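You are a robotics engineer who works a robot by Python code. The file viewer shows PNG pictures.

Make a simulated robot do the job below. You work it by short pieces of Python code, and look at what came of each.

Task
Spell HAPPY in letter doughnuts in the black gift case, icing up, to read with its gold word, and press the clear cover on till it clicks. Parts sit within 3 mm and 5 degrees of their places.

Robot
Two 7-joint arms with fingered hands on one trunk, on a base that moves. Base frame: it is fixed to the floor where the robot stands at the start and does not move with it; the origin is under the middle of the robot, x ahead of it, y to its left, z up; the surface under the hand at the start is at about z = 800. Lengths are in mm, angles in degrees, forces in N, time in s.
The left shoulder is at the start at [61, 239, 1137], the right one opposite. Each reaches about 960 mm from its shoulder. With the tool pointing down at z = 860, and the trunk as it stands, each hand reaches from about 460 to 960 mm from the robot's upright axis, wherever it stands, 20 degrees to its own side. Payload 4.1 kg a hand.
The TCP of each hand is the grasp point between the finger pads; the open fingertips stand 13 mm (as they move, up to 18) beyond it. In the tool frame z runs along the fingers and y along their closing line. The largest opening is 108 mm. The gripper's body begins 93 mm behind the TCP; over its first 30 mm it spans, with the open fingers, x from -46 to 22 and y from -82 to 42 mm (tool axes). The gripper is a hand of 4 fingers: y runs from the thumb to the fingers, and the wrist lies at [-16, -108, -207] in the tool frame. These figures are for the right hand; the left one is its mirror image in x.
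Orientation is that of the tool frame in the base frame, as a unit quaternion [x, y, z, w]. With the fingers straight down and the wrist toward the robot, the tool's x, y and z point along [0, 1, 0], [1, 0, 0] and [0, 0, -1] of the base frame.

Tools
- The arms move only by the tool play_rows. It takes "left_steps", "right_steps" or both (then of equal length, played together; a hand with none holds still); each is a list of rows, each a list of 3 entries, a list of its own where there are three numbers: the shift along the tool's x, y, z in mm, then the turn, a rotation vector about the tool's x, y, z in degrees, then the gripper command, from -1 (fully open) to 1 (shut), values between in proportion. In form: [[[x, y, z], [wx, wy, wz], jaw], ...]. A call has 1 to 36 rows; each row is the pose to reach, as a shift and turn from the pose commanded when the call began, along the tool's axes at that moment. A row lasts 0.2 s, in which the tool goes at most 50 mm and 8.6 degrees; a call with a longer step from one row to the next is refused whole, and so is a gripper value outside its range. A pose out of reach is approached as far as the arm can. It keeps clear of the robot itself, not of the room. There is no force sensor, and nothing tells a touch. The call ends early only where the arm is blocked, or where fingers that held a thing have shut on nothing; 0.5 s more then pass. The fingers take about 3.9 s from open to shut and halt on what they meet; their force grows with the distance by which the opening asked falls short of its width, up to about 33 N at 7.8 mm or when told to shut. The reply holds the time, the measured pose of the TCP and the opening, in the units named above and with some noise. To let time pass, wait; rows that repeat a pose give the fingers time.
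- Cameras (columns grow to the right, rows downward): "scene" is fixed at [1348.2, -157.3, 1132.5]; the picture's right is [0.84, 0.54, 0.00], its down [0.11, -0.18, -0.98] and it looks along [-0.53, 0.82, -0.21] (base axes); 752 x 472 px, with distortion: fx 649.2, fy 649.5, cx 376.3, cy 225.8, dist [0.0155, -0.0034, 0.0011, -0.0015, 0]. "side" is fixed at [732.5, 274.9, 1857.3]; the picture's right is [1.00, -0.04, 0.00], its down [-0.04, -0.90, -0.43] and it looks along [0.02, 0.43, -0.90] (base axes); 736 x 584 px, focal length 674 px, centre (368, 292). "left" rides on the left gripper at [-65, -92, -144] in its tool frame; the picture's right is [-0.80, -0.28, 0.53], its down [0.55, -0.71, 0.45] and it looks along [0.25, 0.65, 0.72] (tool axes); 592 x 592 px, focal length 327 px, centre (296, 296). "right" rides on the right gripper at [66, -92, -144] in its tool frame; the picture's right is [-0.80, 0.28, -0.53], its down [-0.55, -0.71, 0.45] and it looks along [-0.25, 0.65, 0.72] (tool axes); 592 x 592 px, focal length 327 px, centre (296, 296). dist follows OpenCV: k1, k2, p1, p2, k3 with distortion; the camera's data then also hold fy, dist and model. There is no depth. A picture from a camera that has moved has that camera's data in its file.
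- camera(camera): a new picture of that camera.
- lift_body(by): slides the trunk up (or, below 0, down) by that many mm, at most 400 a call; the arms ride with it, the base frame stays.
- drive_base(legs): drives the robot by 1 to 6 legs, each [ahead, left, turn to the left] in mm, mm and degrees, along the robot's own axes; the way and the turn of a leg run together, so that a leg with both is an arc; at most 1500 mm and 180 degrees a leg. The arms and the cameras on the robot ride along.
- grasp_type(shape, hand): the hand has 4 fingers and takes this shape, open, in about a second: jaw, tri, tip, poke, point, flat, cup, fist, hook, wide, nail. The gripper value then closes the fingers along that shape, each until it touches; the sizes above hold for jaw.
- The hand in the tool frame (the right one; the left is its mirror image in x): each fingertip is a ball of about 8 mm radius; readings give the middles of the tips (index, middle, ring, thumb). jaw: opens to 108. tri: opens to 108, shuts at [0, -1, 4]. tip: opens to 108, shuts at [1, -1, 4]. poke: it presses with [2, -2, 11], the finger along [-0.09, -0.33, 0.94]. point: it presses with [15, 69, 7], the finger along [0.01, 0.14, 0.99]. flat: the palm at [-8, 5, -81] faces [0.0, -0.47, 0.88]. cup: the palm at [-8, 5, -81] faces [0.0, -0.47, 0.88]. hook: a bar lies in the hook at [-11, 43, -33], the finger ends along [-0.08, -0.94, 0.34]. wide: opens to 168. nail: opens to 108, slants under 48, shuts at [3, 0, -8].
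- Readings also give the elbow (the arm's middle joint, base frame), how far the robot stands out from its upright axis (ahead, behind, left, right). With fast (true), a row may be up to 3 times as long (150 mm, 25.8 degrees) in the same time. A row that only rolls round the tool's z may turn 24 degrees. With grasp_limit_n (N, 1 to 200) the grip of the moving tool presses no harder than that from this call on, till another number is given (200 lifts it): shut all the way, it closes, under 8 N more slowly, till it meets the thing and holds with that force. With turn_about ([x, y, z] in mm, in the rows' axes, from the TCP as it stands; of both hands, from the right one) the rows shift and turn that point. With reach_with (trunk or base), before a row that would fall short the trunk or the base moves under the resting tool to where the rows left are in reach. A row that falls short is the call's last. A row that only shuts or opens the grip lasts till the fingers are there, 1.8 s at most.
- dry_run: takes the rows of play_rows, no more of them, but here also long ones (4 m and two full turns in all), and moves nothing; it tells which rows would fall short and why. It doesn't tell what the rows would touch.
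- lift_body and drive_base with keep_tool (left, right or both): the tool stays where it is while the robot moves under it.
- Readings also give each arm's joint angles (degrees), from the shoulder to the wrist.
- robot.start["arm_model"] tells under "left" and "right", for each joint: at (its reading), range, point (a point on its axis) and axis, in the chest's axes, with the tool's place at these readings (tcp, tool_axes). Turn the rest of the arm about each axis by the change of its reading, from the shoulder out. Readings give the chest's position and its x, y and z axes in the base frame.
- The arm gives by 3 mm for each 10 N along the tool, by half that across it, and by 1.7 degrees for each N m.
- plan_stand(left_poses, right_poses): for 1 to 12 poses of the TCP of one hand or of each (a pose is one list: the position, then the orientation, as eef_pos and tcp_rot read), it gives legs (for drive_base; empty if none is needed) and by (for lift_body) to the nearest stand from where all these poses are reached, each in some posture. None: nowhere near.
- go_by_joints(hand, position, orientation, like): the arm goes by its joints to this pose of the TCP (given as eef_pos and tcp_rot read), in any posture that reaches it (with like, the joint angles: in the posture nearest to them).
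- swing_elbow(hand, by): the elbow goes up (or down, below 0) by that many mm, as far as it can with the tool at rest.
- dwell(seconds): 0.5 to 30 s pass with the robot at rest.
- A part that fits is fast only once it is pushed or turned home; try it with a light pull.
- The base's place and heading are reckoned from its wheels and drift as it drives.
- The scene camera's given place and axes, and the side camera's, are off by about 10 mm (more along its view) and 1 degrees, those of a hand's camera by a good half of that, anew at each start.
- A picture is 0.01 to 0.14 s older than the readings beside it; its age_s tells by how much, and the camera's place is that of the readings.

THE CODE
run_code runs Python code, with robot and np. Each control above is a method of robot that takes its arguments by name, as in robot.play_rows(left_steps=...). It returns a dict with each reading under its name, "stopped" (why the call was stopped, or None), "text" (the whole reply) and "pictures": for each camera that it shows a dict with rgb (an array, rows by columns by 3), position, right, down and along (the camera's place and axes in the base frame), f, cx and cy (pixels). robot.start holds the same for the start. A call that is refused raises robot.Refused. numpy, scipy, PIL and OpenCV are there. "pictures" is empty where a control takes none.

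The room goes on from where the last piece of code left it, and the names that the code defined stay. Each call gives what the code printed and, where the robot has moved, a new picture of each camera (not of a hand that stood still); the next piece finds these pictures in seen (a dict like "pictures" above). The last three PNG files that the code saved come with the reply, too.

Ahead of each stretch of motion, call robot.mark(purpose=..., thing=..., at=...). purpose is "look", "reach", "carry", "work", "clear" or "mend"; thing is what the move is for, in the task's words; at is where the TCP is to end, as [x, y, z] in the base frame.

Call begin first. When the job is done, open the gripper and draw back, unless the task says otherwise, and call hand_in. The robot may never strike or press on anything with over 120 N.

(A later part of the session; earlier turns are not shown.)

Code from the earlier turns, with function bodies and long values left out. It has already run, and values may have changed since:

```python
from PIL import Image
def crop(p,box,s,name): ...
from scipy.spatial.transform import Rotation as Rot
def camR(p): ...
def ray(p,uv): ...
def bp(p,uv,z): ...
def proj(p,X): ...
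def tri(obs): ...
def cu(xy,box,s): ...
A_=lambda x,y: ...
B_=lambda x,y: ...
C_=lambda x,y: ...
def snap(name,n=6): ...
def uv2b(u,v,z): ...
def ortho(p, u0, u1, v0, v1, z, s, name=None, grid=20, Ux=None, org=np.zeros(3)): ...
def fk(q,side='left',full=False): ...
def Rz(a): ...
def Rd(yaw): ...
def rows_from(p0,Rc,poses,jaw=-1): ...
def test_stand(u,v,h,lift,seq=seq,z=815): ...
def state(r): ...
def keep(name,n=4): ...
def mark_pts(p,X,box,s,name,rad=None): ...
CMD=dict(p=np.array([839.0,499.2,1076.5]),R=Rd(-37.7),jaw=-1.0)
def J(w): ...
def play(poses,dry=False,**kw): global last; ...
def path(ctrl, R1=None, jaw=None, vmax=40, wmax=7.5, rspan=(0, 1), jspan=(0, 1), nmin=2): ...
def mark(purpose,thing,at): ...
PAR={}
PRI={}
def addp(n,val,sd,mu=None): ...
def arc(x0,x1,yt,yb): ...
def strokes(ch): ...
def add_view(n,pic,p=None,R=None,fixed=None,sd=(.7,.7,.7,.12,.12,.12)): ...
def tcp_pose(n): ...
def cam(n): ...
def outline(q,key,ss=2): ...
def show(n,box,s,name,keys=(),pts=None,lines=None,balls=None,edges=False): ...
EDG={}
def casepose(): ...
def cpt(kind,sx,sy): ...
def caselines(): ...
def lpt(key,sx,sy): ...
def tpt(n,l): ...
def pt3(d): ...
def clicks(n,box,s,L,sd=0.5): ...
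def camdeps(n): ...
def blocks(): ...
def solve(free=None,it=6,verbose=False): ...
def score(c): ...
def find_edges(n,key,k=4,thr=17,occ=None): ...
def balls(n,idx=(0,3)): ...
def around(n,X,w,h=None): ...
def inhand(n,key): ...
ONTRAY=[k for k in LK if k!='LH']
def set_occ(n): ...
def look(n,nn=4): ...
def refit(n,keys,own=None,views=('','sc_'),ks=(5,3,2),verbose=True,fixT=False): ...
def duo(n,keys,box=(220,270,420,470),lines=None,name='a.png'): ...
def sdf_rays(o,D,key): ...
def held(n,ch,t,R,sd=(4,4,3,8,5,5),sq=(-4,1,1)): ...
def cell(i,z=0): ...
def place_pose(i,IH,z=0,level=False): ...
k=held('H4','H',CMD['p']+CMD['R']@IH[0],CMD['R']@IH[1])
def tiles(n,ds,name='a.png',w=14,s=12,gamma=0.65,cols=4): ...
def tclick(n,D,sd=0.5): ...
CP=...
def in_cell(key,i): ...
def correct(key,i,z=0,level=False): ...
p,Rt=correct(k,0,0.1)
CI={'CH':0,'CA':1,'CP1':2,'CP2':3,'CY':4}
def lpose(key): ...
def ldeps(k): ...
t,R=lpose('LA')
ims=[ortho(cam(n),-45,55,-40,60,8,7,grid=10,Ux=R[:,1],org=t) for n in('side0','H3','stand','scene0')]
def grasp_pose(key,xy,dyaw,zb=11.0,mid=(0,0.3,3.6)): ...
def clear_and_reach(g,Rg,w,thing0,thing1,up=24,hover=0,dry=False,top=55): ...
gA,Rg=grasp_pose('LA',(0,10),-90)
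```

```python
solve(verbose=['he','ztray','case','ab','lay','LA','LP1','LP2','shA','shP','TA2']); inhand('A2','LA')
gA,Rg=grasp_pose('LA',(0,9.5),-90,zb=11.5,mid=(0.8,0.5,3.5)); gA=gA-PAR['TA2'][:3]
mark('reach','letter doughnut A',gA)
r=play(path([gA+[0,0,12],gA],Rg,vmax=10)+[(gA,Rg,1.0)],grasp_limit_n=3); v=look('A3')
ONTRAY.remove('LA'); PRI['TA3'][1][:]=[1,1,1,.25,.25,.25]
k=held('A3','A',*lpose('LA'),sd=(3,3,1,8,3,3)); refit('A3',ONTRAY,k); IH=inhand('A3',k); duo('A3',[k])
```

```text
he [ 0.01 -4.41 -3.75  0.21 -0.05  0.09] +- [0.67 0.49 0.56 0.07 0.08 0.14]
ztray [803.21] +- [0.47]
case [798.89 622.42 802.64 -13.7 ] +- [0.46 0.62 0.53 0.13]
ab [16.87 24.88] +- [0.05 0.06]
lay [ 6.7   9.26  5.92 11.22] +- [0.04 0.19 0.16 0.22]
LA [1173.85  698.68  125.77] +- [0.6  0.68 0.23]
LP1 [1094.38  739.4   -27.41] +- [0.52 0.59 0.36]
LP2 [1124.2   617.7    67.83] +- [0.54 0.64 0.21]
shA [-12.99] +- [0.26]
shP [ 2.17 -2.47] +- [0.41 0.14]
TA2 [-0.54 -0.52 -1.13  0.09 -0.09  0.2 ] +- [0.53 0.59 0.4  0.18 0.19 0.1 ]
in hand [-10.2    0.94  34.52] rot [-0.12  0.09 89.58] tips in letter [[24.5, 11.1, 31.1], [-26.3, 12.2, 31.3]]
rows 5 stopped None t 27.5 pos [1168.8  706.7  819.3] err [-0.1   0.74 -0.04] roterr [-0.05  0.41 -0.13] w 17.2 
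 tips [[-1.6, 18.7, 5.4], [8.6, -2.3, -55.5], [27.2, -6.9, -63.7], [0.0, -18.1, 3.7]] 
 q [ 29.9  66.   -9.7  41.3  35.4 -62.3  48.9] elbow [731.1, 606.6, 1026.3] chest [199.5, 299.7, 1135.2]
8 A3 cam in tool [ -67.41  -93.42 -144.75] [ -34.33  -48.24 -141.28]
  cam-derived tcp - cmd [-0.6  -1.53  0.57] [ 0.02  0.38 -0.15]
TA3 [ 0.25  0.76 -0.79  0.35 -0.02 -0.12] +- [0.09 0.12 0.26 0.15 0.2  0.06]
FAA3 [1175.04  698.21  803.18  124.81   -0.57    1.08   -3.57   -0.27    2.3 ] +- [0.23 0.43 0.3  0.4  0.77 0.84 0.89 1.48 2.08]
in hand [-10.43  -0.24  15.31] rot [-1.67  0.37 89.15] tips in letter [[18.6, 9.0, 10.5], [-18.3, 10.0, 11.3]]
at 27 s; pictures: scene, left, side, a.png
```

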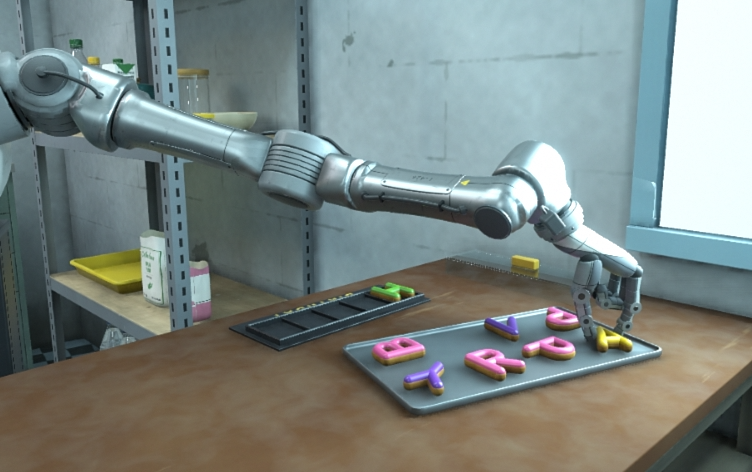

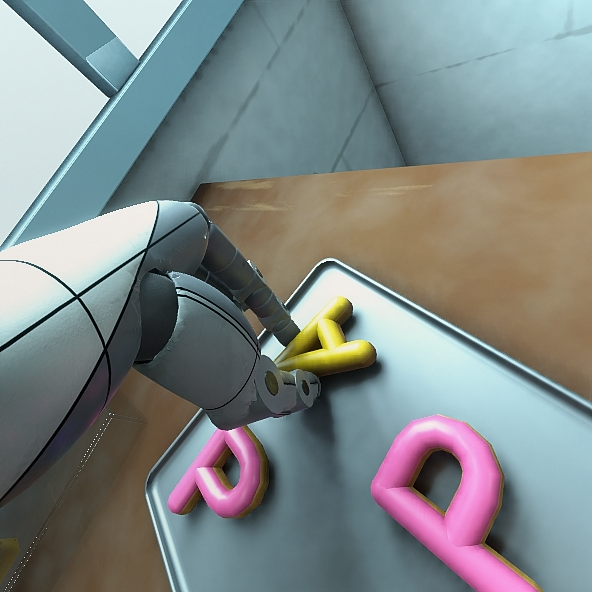

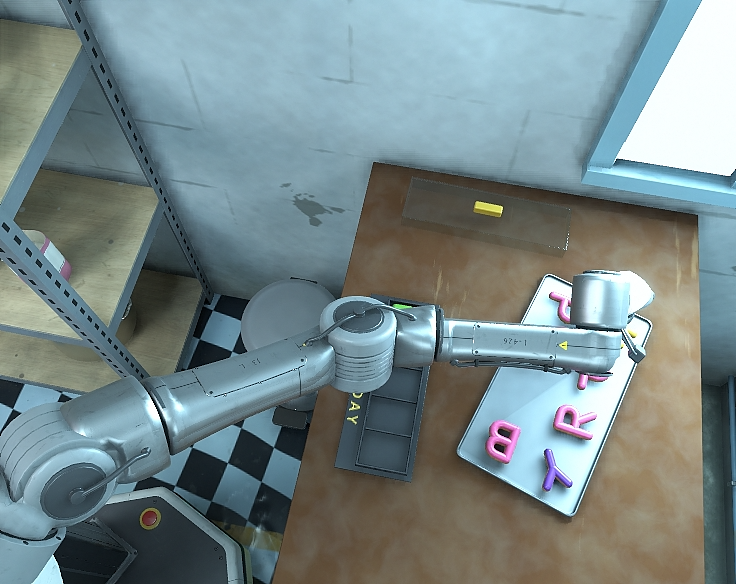

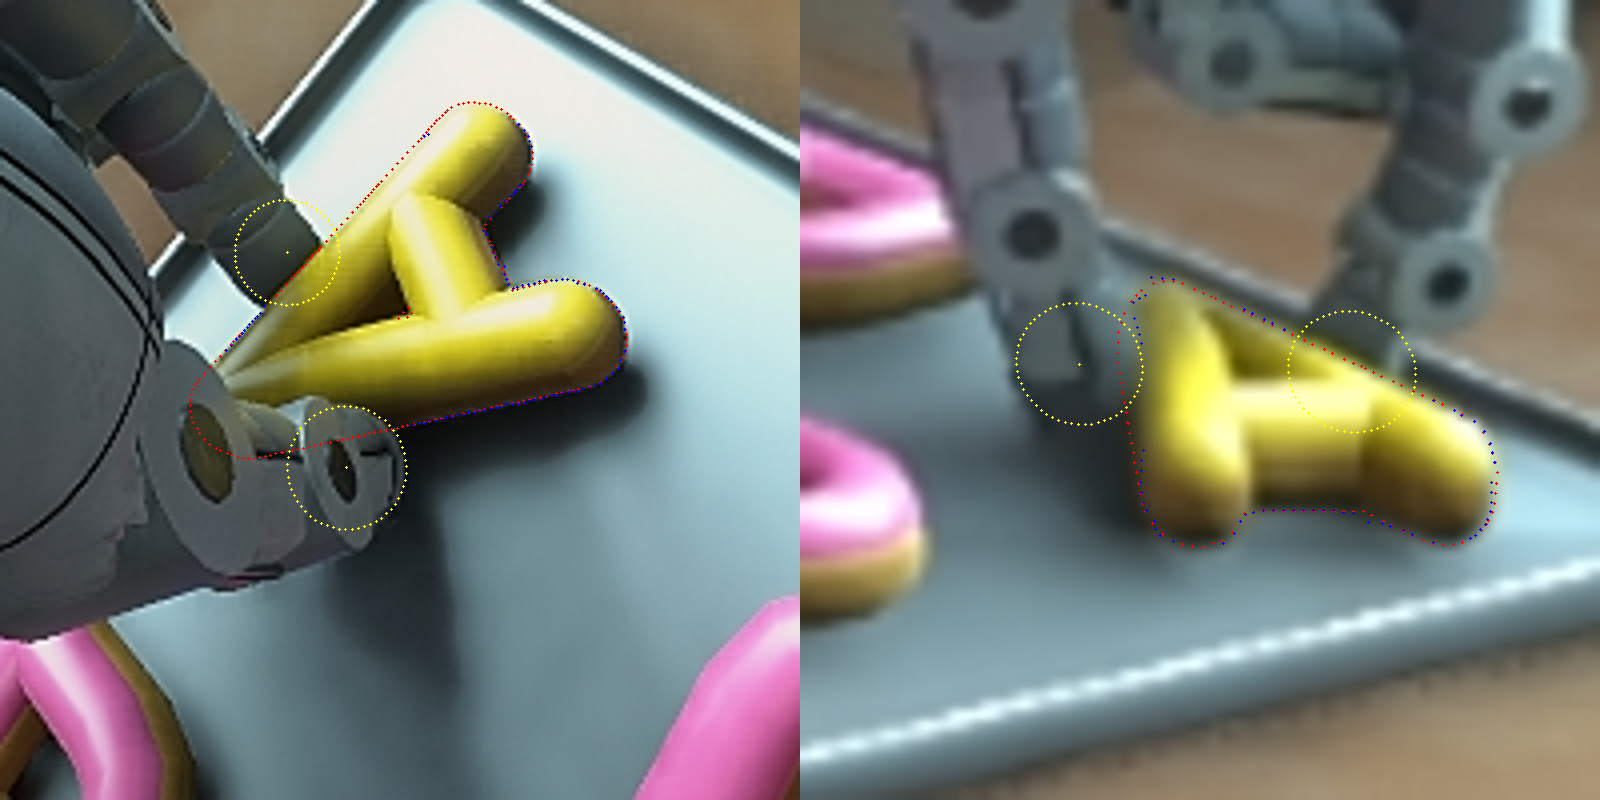

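```python
p,Rt=place_pose(1,IH); mark('carry','letter doughnut A',p)
p0=CMD['p'].copy(); r=play([(p0+[0,0,z],CMD['R'],1.0) for z in (4,12,22)]); v=look('A4'); PRI['TA4'][1][:]=[1,1,1,.25,.25,.25]
k=held('A4','A',CMD['p']+CMD['R']@IH[0],CMD['R']@IH[1]); refit('A4',ONTRAY,k); IH=inhand('A4',k); duo('A4',[k])
```

```text
rows 3 stopped None t 28.4 pos [1168.4  707.   841.3] err [-0.5   1.04 -0.04] roterr [-0.05  0.41 -0.13] w 16.6 
 tips [[-1.6, 18.7, 5.4], [9.0, -3.7, -55.2], [27.2, -7.5, -65.2], [0.2, -16.9, 3.1]] 
 q [ 29.8  67.4  -8.6  43.6  35.7 -64.9  48.7] elbow [730.2, 614.6, 1033.9] chest [199.5, 299.7, 1135.2]
9 A4 cam in tool [ -67.39  -93.28 -145.05] [ -34.41  -48.08 -141.32]
  cam-derived tcp - cmd [-1.31 -1.1   0.79] [ 0.02  0.5  -0.09]
TA4 [-0.02  0.93 -0.34  0.29 -0.02 -0.1 ] +- [0.14 0.14 0.33 0.16 0.22 0.06]
FAA4 [1174.79  699.37  824.87  124.63    1.43    1.68   -8.38    0.44   -1.2 ] +- [0.22 0.47 0.38 0.44 0.87 0.97 1.07 1.55 2.22]
in hand [-9.62  0.36 16.09] rot [-0.5   2.41 88.95] tips in letter [[17.8, 8.6, 11.1], [-17.8, 9.8, 12.2]]
at 28 s; pictures: scene, left, side, a.png
```

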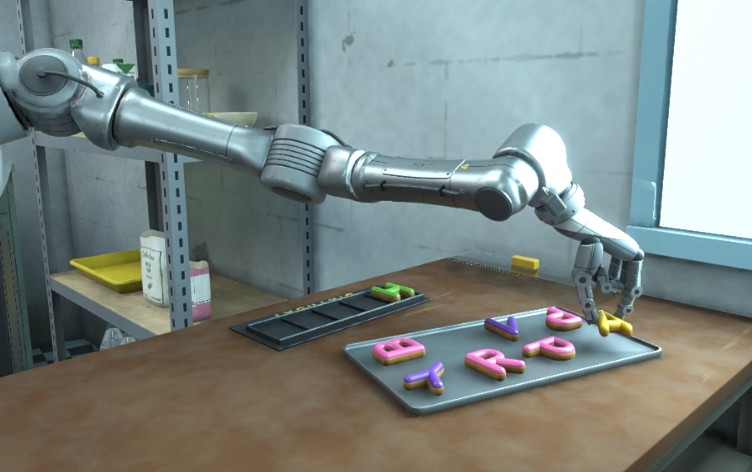

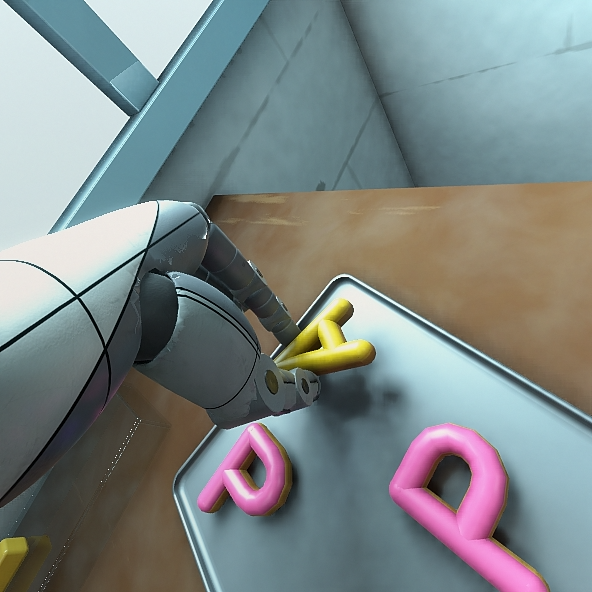

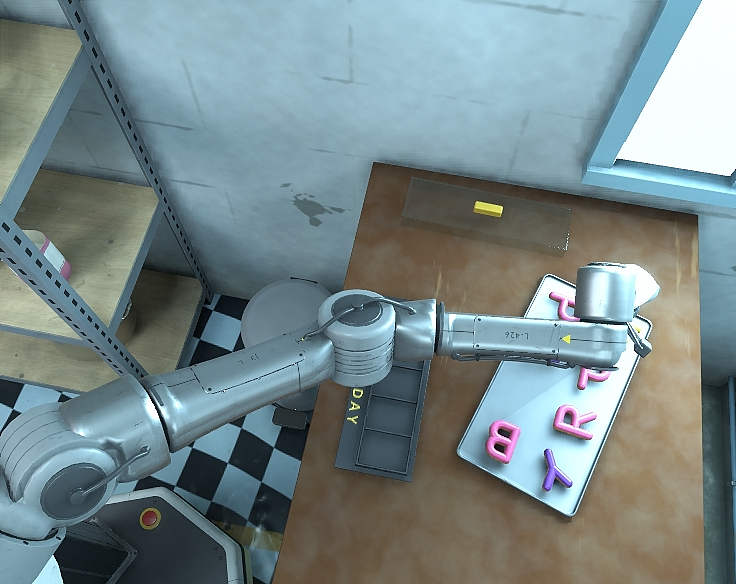

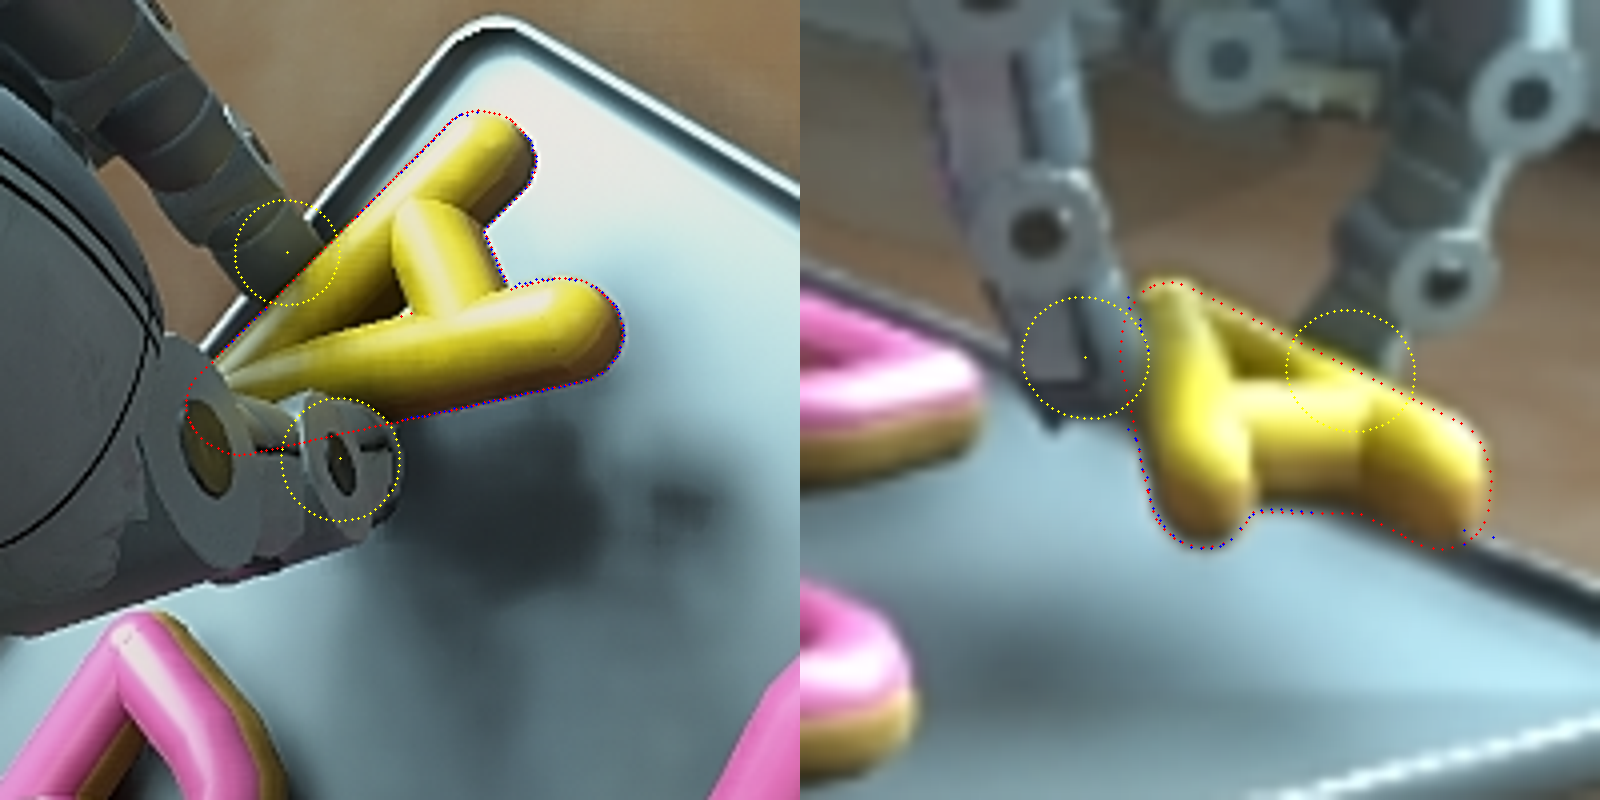

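```python
def carry(i,thing,hover=17,rise=50):
    p,Rt=place_pose(i,IH); p0=CMD['p']; zt=p[2]+75
    ps=path([[p0[0],p0[1],zt-5],[p0[0],p0[1],zt],p+[0,0,78],p+[0,0,62],p+[0,0,hover]],Rt,rspan=(0.08,0.9),vmax=32,wmax=7.3)
    if 'every row' not in play(ps+[(p,Rt,1.0)],dry=True)['text']: return
    mark('carry',thing,p); return play(ps)
INCASE=['CH']
def over_cell(n,ch,i,views=('','sc_')):
    global IH,k
    look(n); PRI['T'+n][1][:]=[1,1,1,.25,.25,.25]; refit(n,ONTRAY+INCASE,verbose=False)
    p,Rt=tcp_pose(n); k=held(n,ch,p+Rt@IH[0],Rt@IH[1],sd=(2,2,1,5,3,3),sq=(-7,1,1)); refit(n,ONTRAY+INCASE,k,views=views); IH=inhand(n,k); in_cell(k,i)
    duo(n,[k]+INCASE,lines=caselines()); tiles(n,CP,'b.png')
r=carry(1,'letter doughnut A')
if r: over_cell('A5','A',1)
```

```text
25 rows: every row is in reach
rows 24 stopped None t 34.4 pos [821.7 674.2 835.4] err [-0.05 -1.43 -0.33] roterr [0.01 0.11 0.14] w 15.1 
 tips [[-1.4, 17.5, 5.4], [8.6, -3.5, -56.9], [27.1, -7.2, -66.8], [-0.9, -17.3, 4.0]] 
 q [-30.9  64.5  44.3  94.9 108.2 -98.6 -78.7] elbow [515.2, 791.5, 1014.5] chest [198.4, 300.4, 1135.0]
10 A5 cam in tool [ -64.64  -91.91 -144.49] [ -34.33  -48.2  -141.29]
  cam-derived tcp - cmd [ 1.23 -1.4  -0.04] [-0.03  0.08  0.13]
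TA5 [ 0.57  0.7  -2.5  -0.32 -0.21  0.29] +- [0.15 0.14 0.43 0.14 0.09 0.03]
FAA5 [812.78 679.16 818.47 -13.96   1.     0.03 -11.26   0.4   -2.13] +- [0.37 0.34 0.23 0.36 0.58 1.19 0.93 1.33 2.04]
in hand [-10.    -0.79  14.71] rot [ 0.35  0.78 88.4 ] tips in letter [[18.0, 9.2, 9.3], [-16.8, 8.8, 10.5]]
FAA5 vs cell [-1.84  0.05 15.83] [ 1.    0.03 -0.26]
at 34 s; pictures: scene, left, side, a.png, b.png
```

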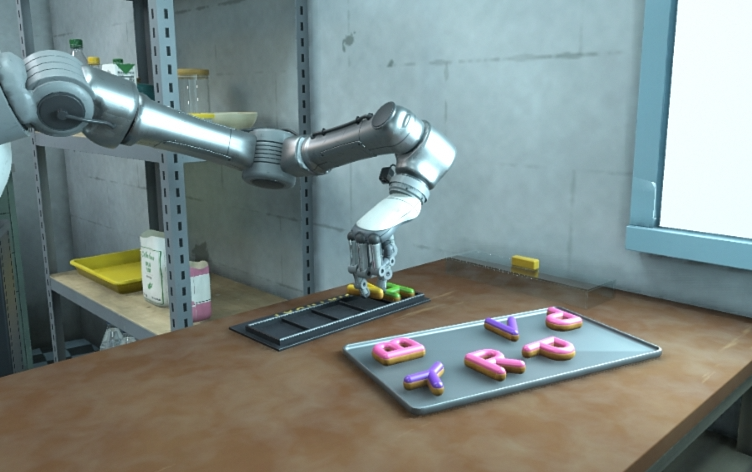

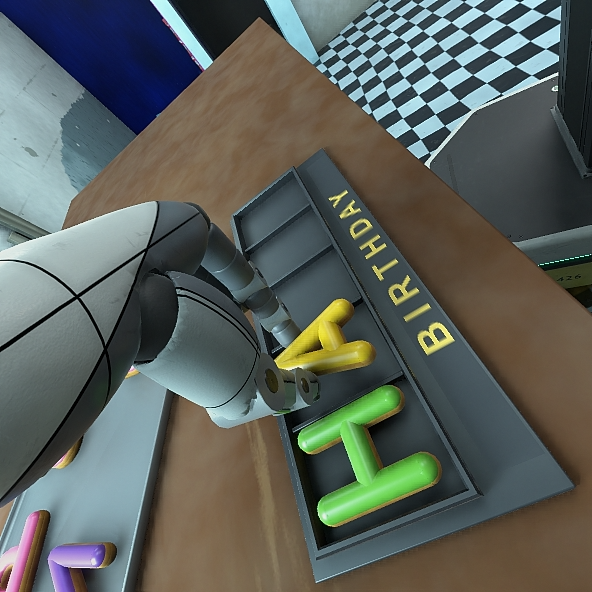

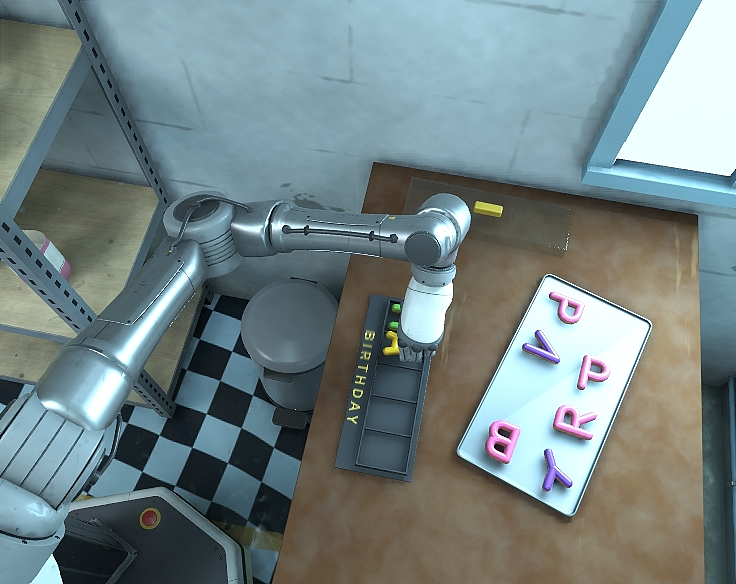

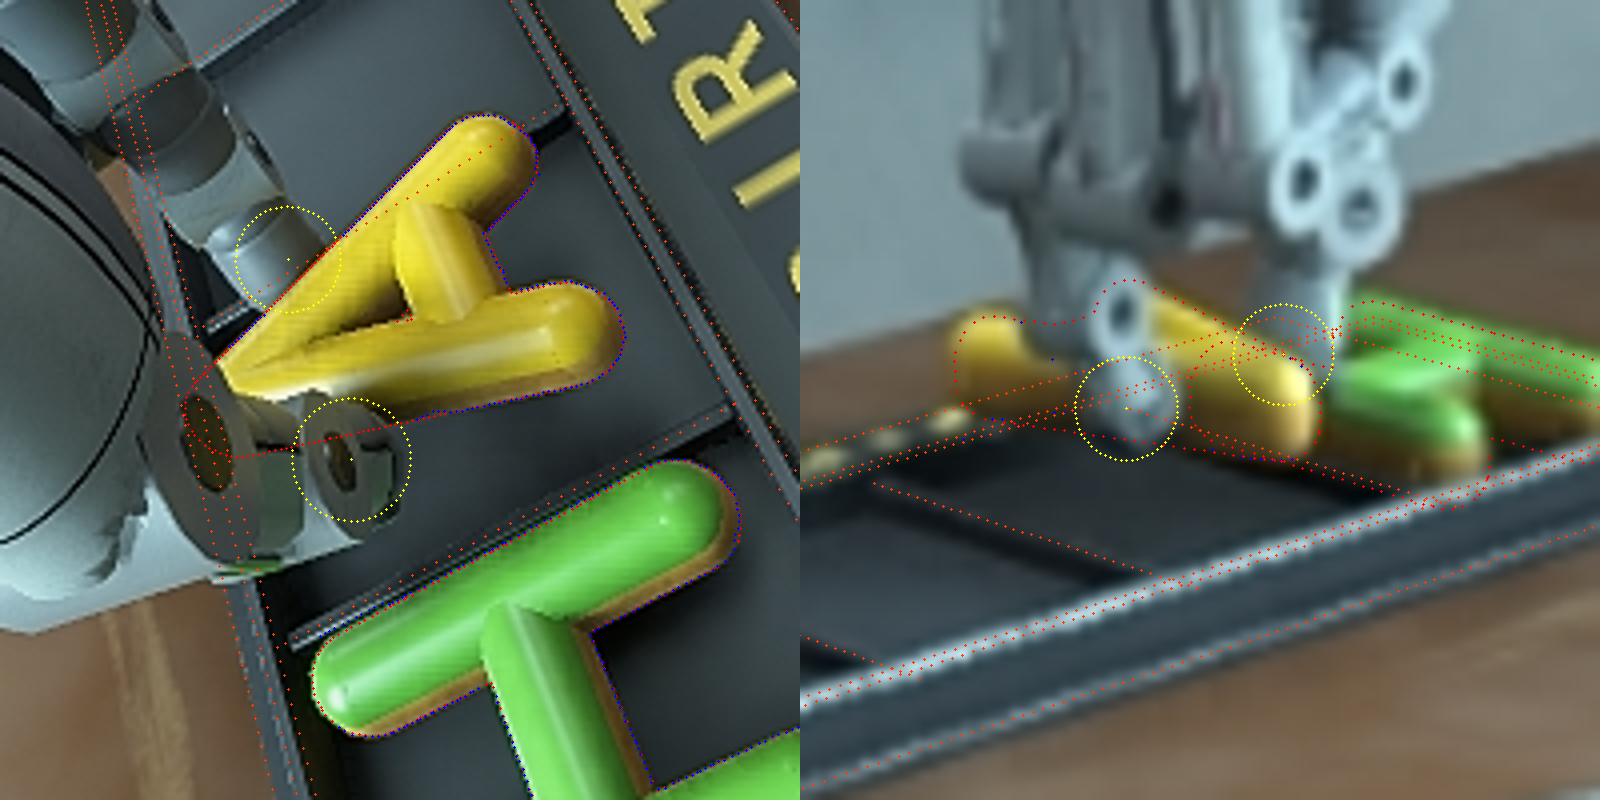

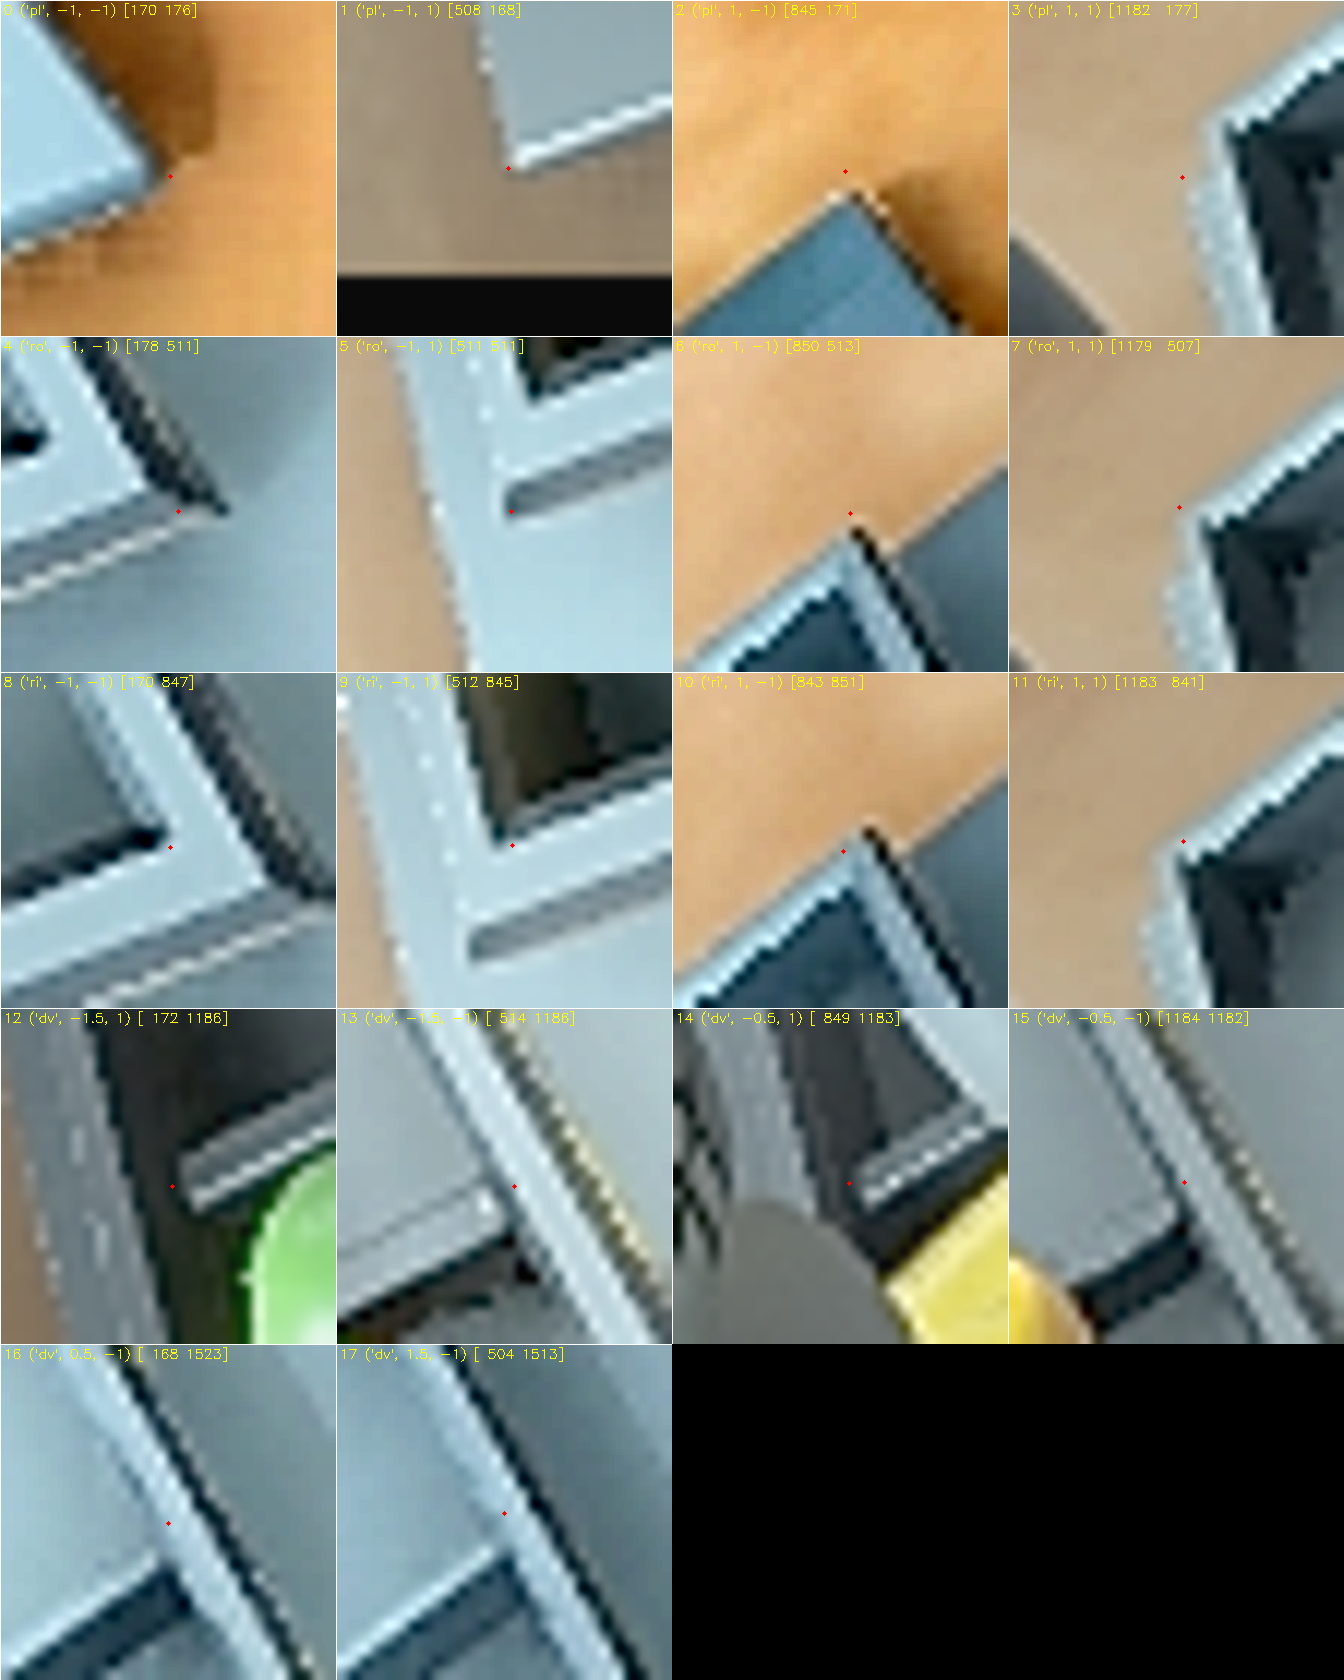

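```python
addp('zc',[0.3],1.5)
def cell(i,z=0):
    c,Rc=casepose(); return c+Rc@np.array([(i-2)*PAR['cd'][0],0,z+PAR['zc'][0]]),Rc
def ldeps(k): return {k,'ab','lay'}|({'ztray'} if k[0]=='L' else {'case','cd','zc'} if k[0]=='C' else set())|{'sh'+k[1]}|({'shP'} if k[1]=='R' else set())
tclick('A5',{0:(158,182),1:(511,173),2:(856,190),4:(148,487),5:(500,494),6:(853,530),7:(1180,511),8:(166,841),9:(499,850),10:(851,888),11:(1181,868),12:(184,1183),13:(499,1203),14:(861,1186),15:(1177,1205),16:(166,1551),17:(506,1547)},0.4)
for kk in [e for e in EDG if e[1][0]=='F' and e[1]!=k]: EDG.pop(kk)
find_edges('sc_A2','CH',2)
def gsolve(show_=()):
    solve([p for p in PAR if p[0]!='F' or p==k],verbose=['he','ztray','zc','case','cd','ab','lay']+INCASE+list(show_))
gsolve(['TA5','TH5','TH4','TA2'])
p,Rt=tcp_pose('A5'); PRI[k][0][:3]=p+Rt@np.array([-9.8,0,15.7])
refit('A5',ONTRAY+INCASE,k,ks=(2.5,2)); IH=inhand('A5',k); in_cell(k,1); duo('A5',[k,'CH'],lines=caselines())
```

```text
he [-0.14 -4.67 -3.4   0.17  0.    0.12] +- [0.56 0.45 0.52 0.07 0.08 0.12]
ztray [803.04] +- [0.44]
zc [1.56] +- [0.3]
case [798.91 622.21 802.27 -13.71] +- [0.43 0.52 0.49 0.11]
cd [ 56.46 144.91  40.01   2.75   8.81   5.63 153.13  48.56  72.52] +- [0.13 0.27 0.11 0.1  0.26 0.27 0.28 0.22 0.18]
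ab [16.88 24.89] +- [0.04 0.05]
lay [ 6.69  9.27  5.96 11.17] +- [0.03 0.19 0.12 0.17]
CH [ 0.21 -0.66  0.42] +- [0.19 0.15 0.16]
TA5 [ 0.11  0.6  -1.26 -0.3   0.04  0.32] +- [0.52 0.64 0.34 0.1  0.1  0.07]
TH5 [-0.26  0.13  1.03 -0.11  0.02  0.05] +- [0.41 0.4  0.4  0.09 0.09 0.08]
TH4 [ 0.27  0.2   0.17  0.26 -0.08  0.14] +- [0.39 0.4  0.35 0.09 0.08 0.08]
TA2 [-0.57 -0.89 -0.93  0.03 -0.13  0.2 ] +- [0.43 0.46 0.37 0.17 0.19 0.09]
TA5 [ 0.1   0.61 -1.25 -0.31  0.04  0.31] +- [0.06 0.05 0.14 0.06 0.03 0.02]
FAA5 [812.42 678.64 818.72 -14.02   0.56   0.07 -10.82   1.14  -1.55] +- [0.3  0.31 0.22 0.35 0.57 1.19 0.88 1.12 2.02]
in hand [-9.74 -0.42 15.76] rot [ 0.13  0.7  88.32] tips in letter [[17.6, 9.0, 10.4], [-17.2, 8.4, 11.6]]
FAA5 vs cell [-1.56 -0.25 14.89] [ 0.56  0.06 -0.31]
at 34 s; pictures: a.png
```

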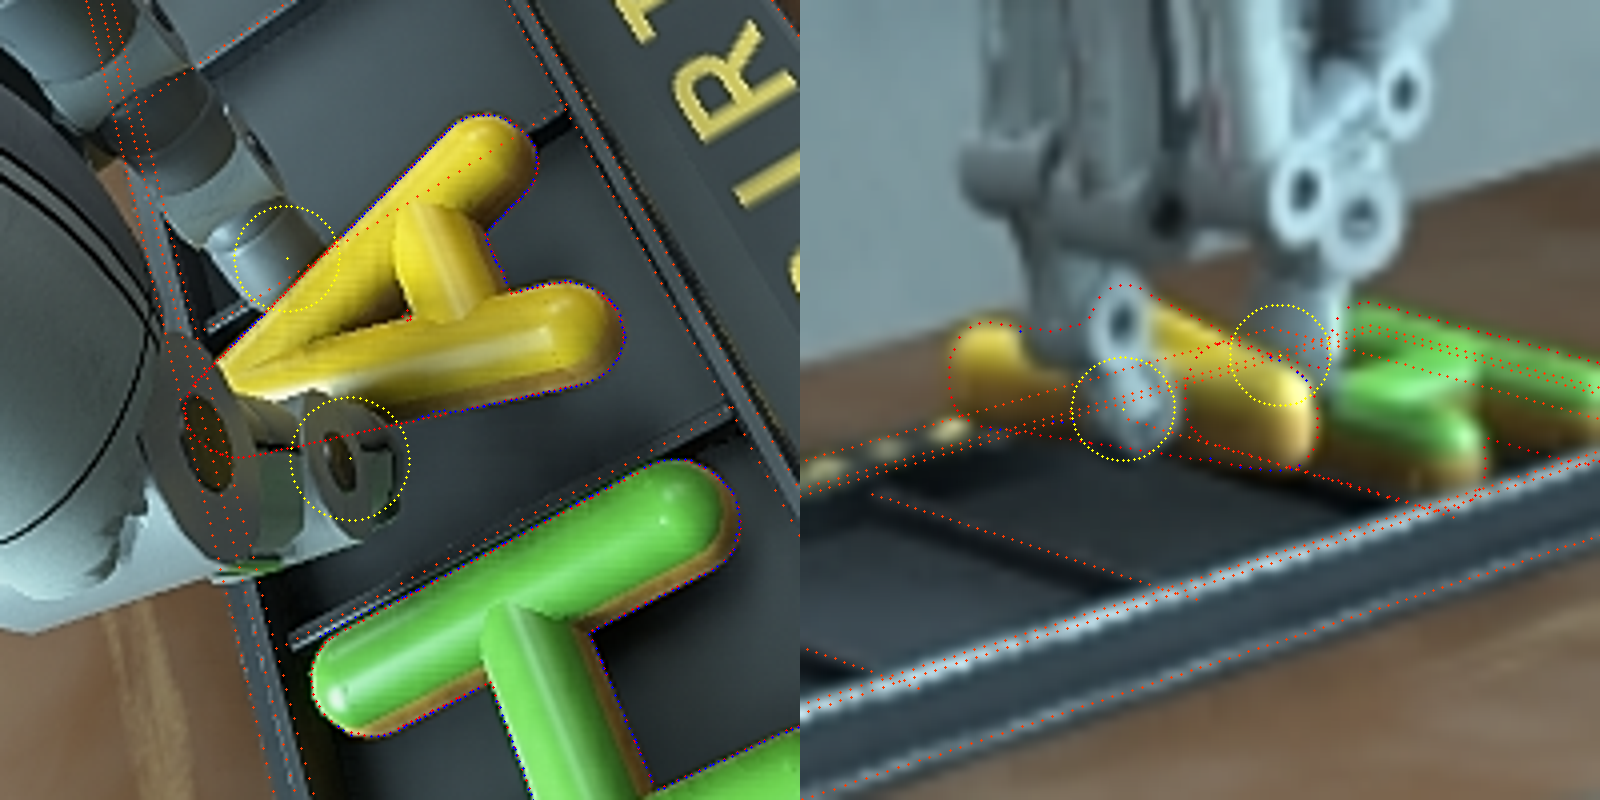

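```python
def setdown(i,thing,w,n,ckey,z=0.1,views=('',)):
    prev=k[2:]; p,Rt=correct(k,i,z)
    mark('carry',thing,p); play(path([p+[0,0,10],p],Rt,vmax=8,rspan=(0,.6)))
    mark('clear',thing,p); play([(p,Rt,J(w))]); look(n)
    addp(ckey,[0,0,0],[5,5,10]); PRI['T'+n][1][:]=[.7,.7,.7,.12,.12,.12]; PAR['T'+n][:]=PAR['T'+prev]; PRI['T'+n][0][:]=PAR['T'+prev]
    refit(n,ONTRAY+INCASE,ckey,views=views); inhand(n,ckey); INCASE.append(ckey); duo(n,INCASE,lines=caselines())
setdown(1,'letter doughnut A',27,'A6','CA')
```

```text
rows 4 stopped None t 35.7 pos [820.2 673.6 820.8] err [-1.45 -0.5  -0.14] roterr [-0.1   0.13 -0.17] w 15.9 
 tips [[-1.4, 17.5, 5.4], [8.6, -3.5, -56.9], [27.1, -7.2, -66.8], [0.1, -17.9, 3.6]] 
 q [-30.4  63.7  42.9  94.7 107.1 -97.8 -79.5] elbow [514.2, 790.9, 1007.3] chest [198.4, 300.4, 1135.0]
rows 1 stopped None t 37.2 pos [820.1 673.6 820.9] err [-1.55 -0.5  -0.04] roterr [-0.1   0.13 -0.17] w 25.3 
 tips [[0.1, 22.5, 5.3], [8.9, -3.6, -54.2], [26.7, -8.3, -62.0], [1.4, -21.5, 1.8]] 
 q [-30.4  63.7  42.9  94.8 107.1 -97.8 -79.5] elbow [514.2, 790.9, 1007.3] chest [198.3, 300.4, 1135.0]
11 A6 cam in tool [ -63.8   -90.26 -145.89] [ -34.31  -48.   -141.33]
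  cam-derived tcp - cmd [ 0.38 -1.9   1.45] [-0.    0.03 -0.17]
TA6 [-0.41  0.25 -0.47 -0.34 -0.06  0.02] +- [0.14 0.11 0.29 0.11 0.06 0.03]
CA [-0.55 -1.51 -0.52] +- [0.19 0.17 0.31]
in hand [-10.85  -1.42  16.62] rot [-0.35  0.14 88.1 ] tips in letter [[23.5, 11.7, 11.5], [-20.6, 11.5, 14.7]]
at 37 s; pictures: scene, left, side, a.png
```

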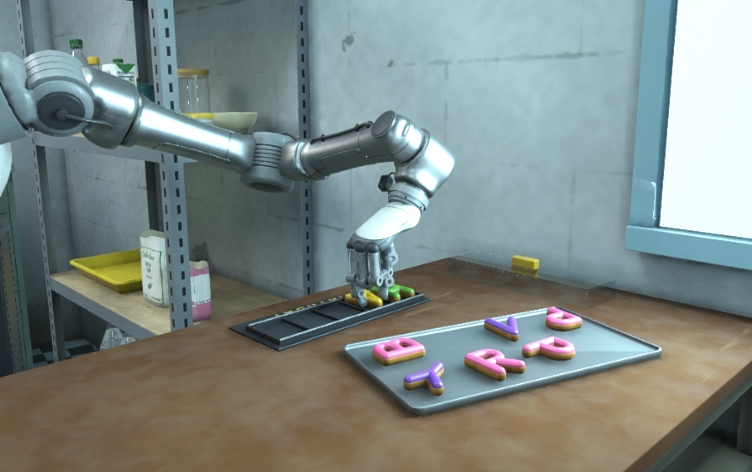

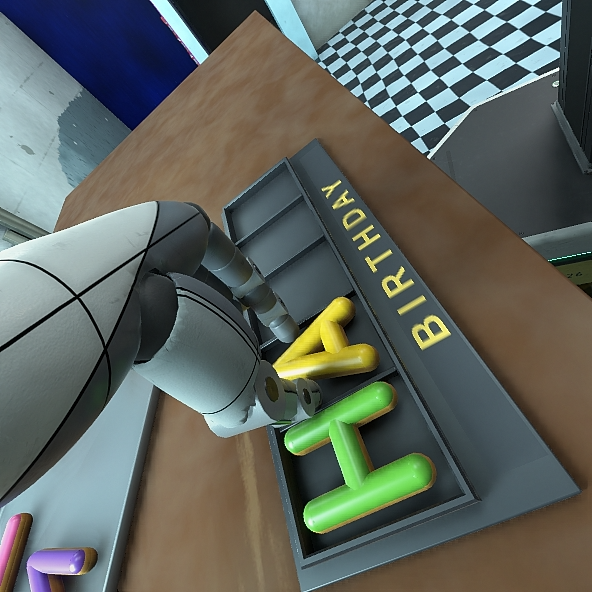

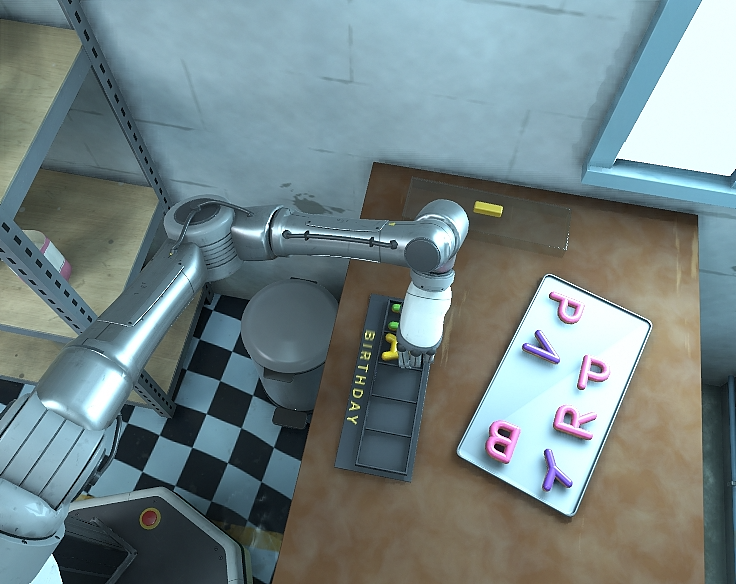

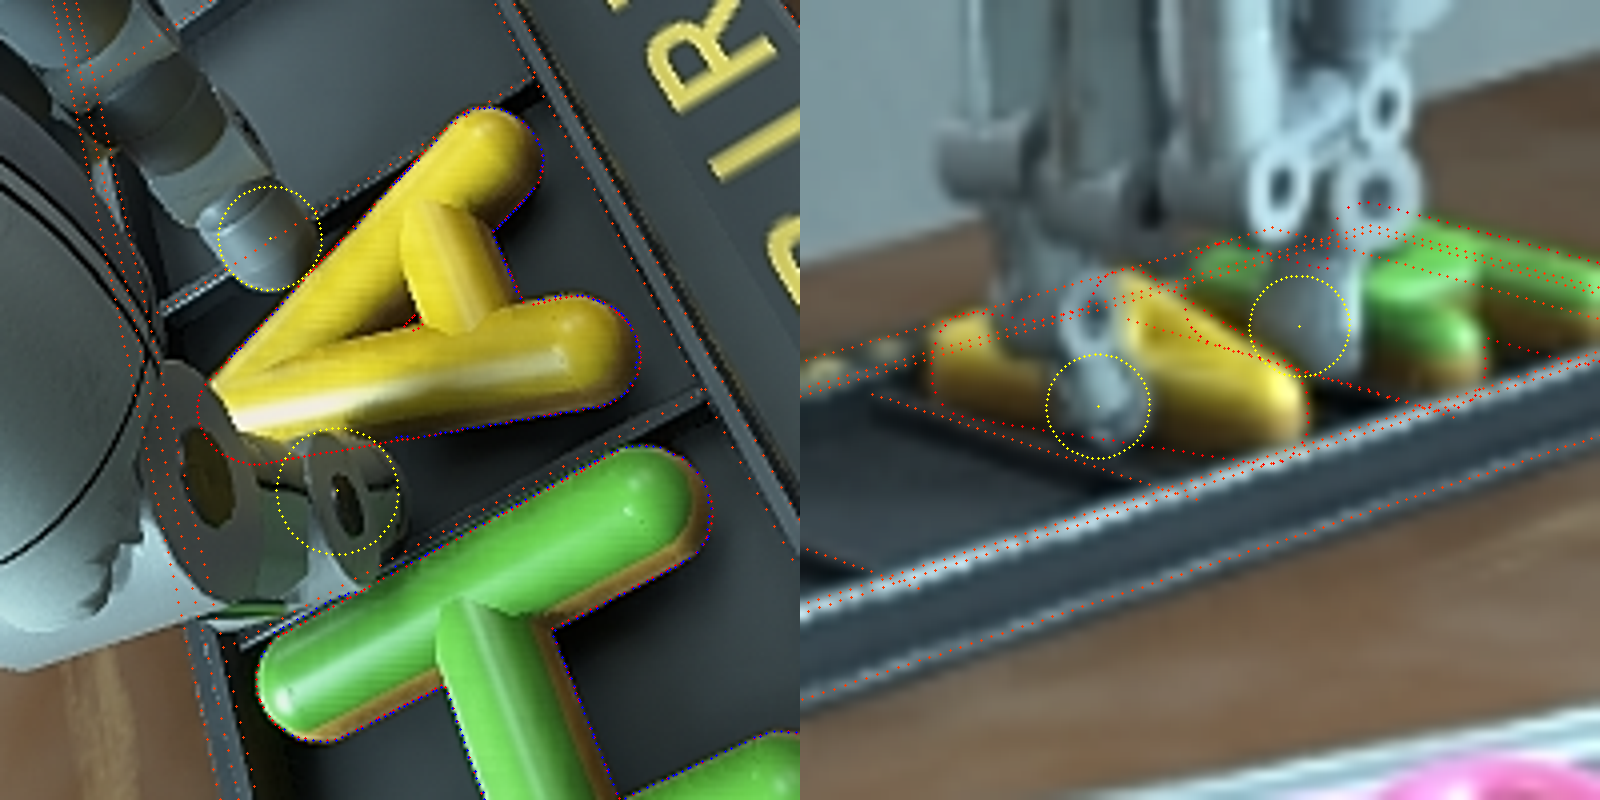

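```python
t,R=lpose('LP1')
ims=[ortho(cam(n),-45,55,-40,60,8,7,grid=10,Ux=R[:,1],org=t) for n in('side0','A2','stand','A4')]
Image.fromarray(np.vstack([np.hstack(ims[:2]),np.hstack(ims[2:])])).save('a.png')
def cpose(i,xy,dyaw,z=15.5):
    c,Rc=cell(i); return c+Rc@np.array([xy[0],xy[1],z]),Rd(PAR['case'][3]+dyaw)
def hop(pr,j=0.5): return [(pr[0]+[0,0,60],pr[1],j),(pr[0],pr[1],j),(pr[0]+[0,0,60],pr[1],j)]
up=[(CMD['p']+[0,0,60],CMD['R'],.5)]
Yseq=hop(grasp_pose('LY',(0,-4),90))+hop(cpose(4,(0,-4),90))
cov=hop((uv2b(732,1128,850),Rd(76)))+hop(cpose(2,(0,0),0,45))
play(up+hop(grasp_pose('LP1',(0,11),90))+hop(cpose(2,(0,11),90))+hop(grasp_pose('LP2',(-17,-17),-90))+hop(cpose(3,(-17,-17),-90))+Yseq,dry=True);
play(up+hop(grasp_pose('LP2',(0,11),-90))+hop(cpose(2,(0,11),-90))+hop(grasp_pose('LP1',(-17,-17),90))+hop(cpose(3,(-17,-17),90))+Yseq,dry=True);
```

```text
19 rows: left hand would fall short: row 18, 19 (row 18: joint 1, 4, 7 at its end (1 is at the shoulder); short by 51.0 mm and 0.0 degrees; another posture of the arm reaches the last pose; with reach_with the robot looks for a place from which the rows are in reach)
19 rows: left hand would fall short: row 17, 19 (row 17: joint 4, 6 at its end (1 is at the shoulder); short by 15.0 mm and 3.0 degrees; another posture of the arm reaches the last pose; with reach_with the robot looks for a place from which the rows are in reach)
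at 37 s; pictures: scene, side, a.png
```

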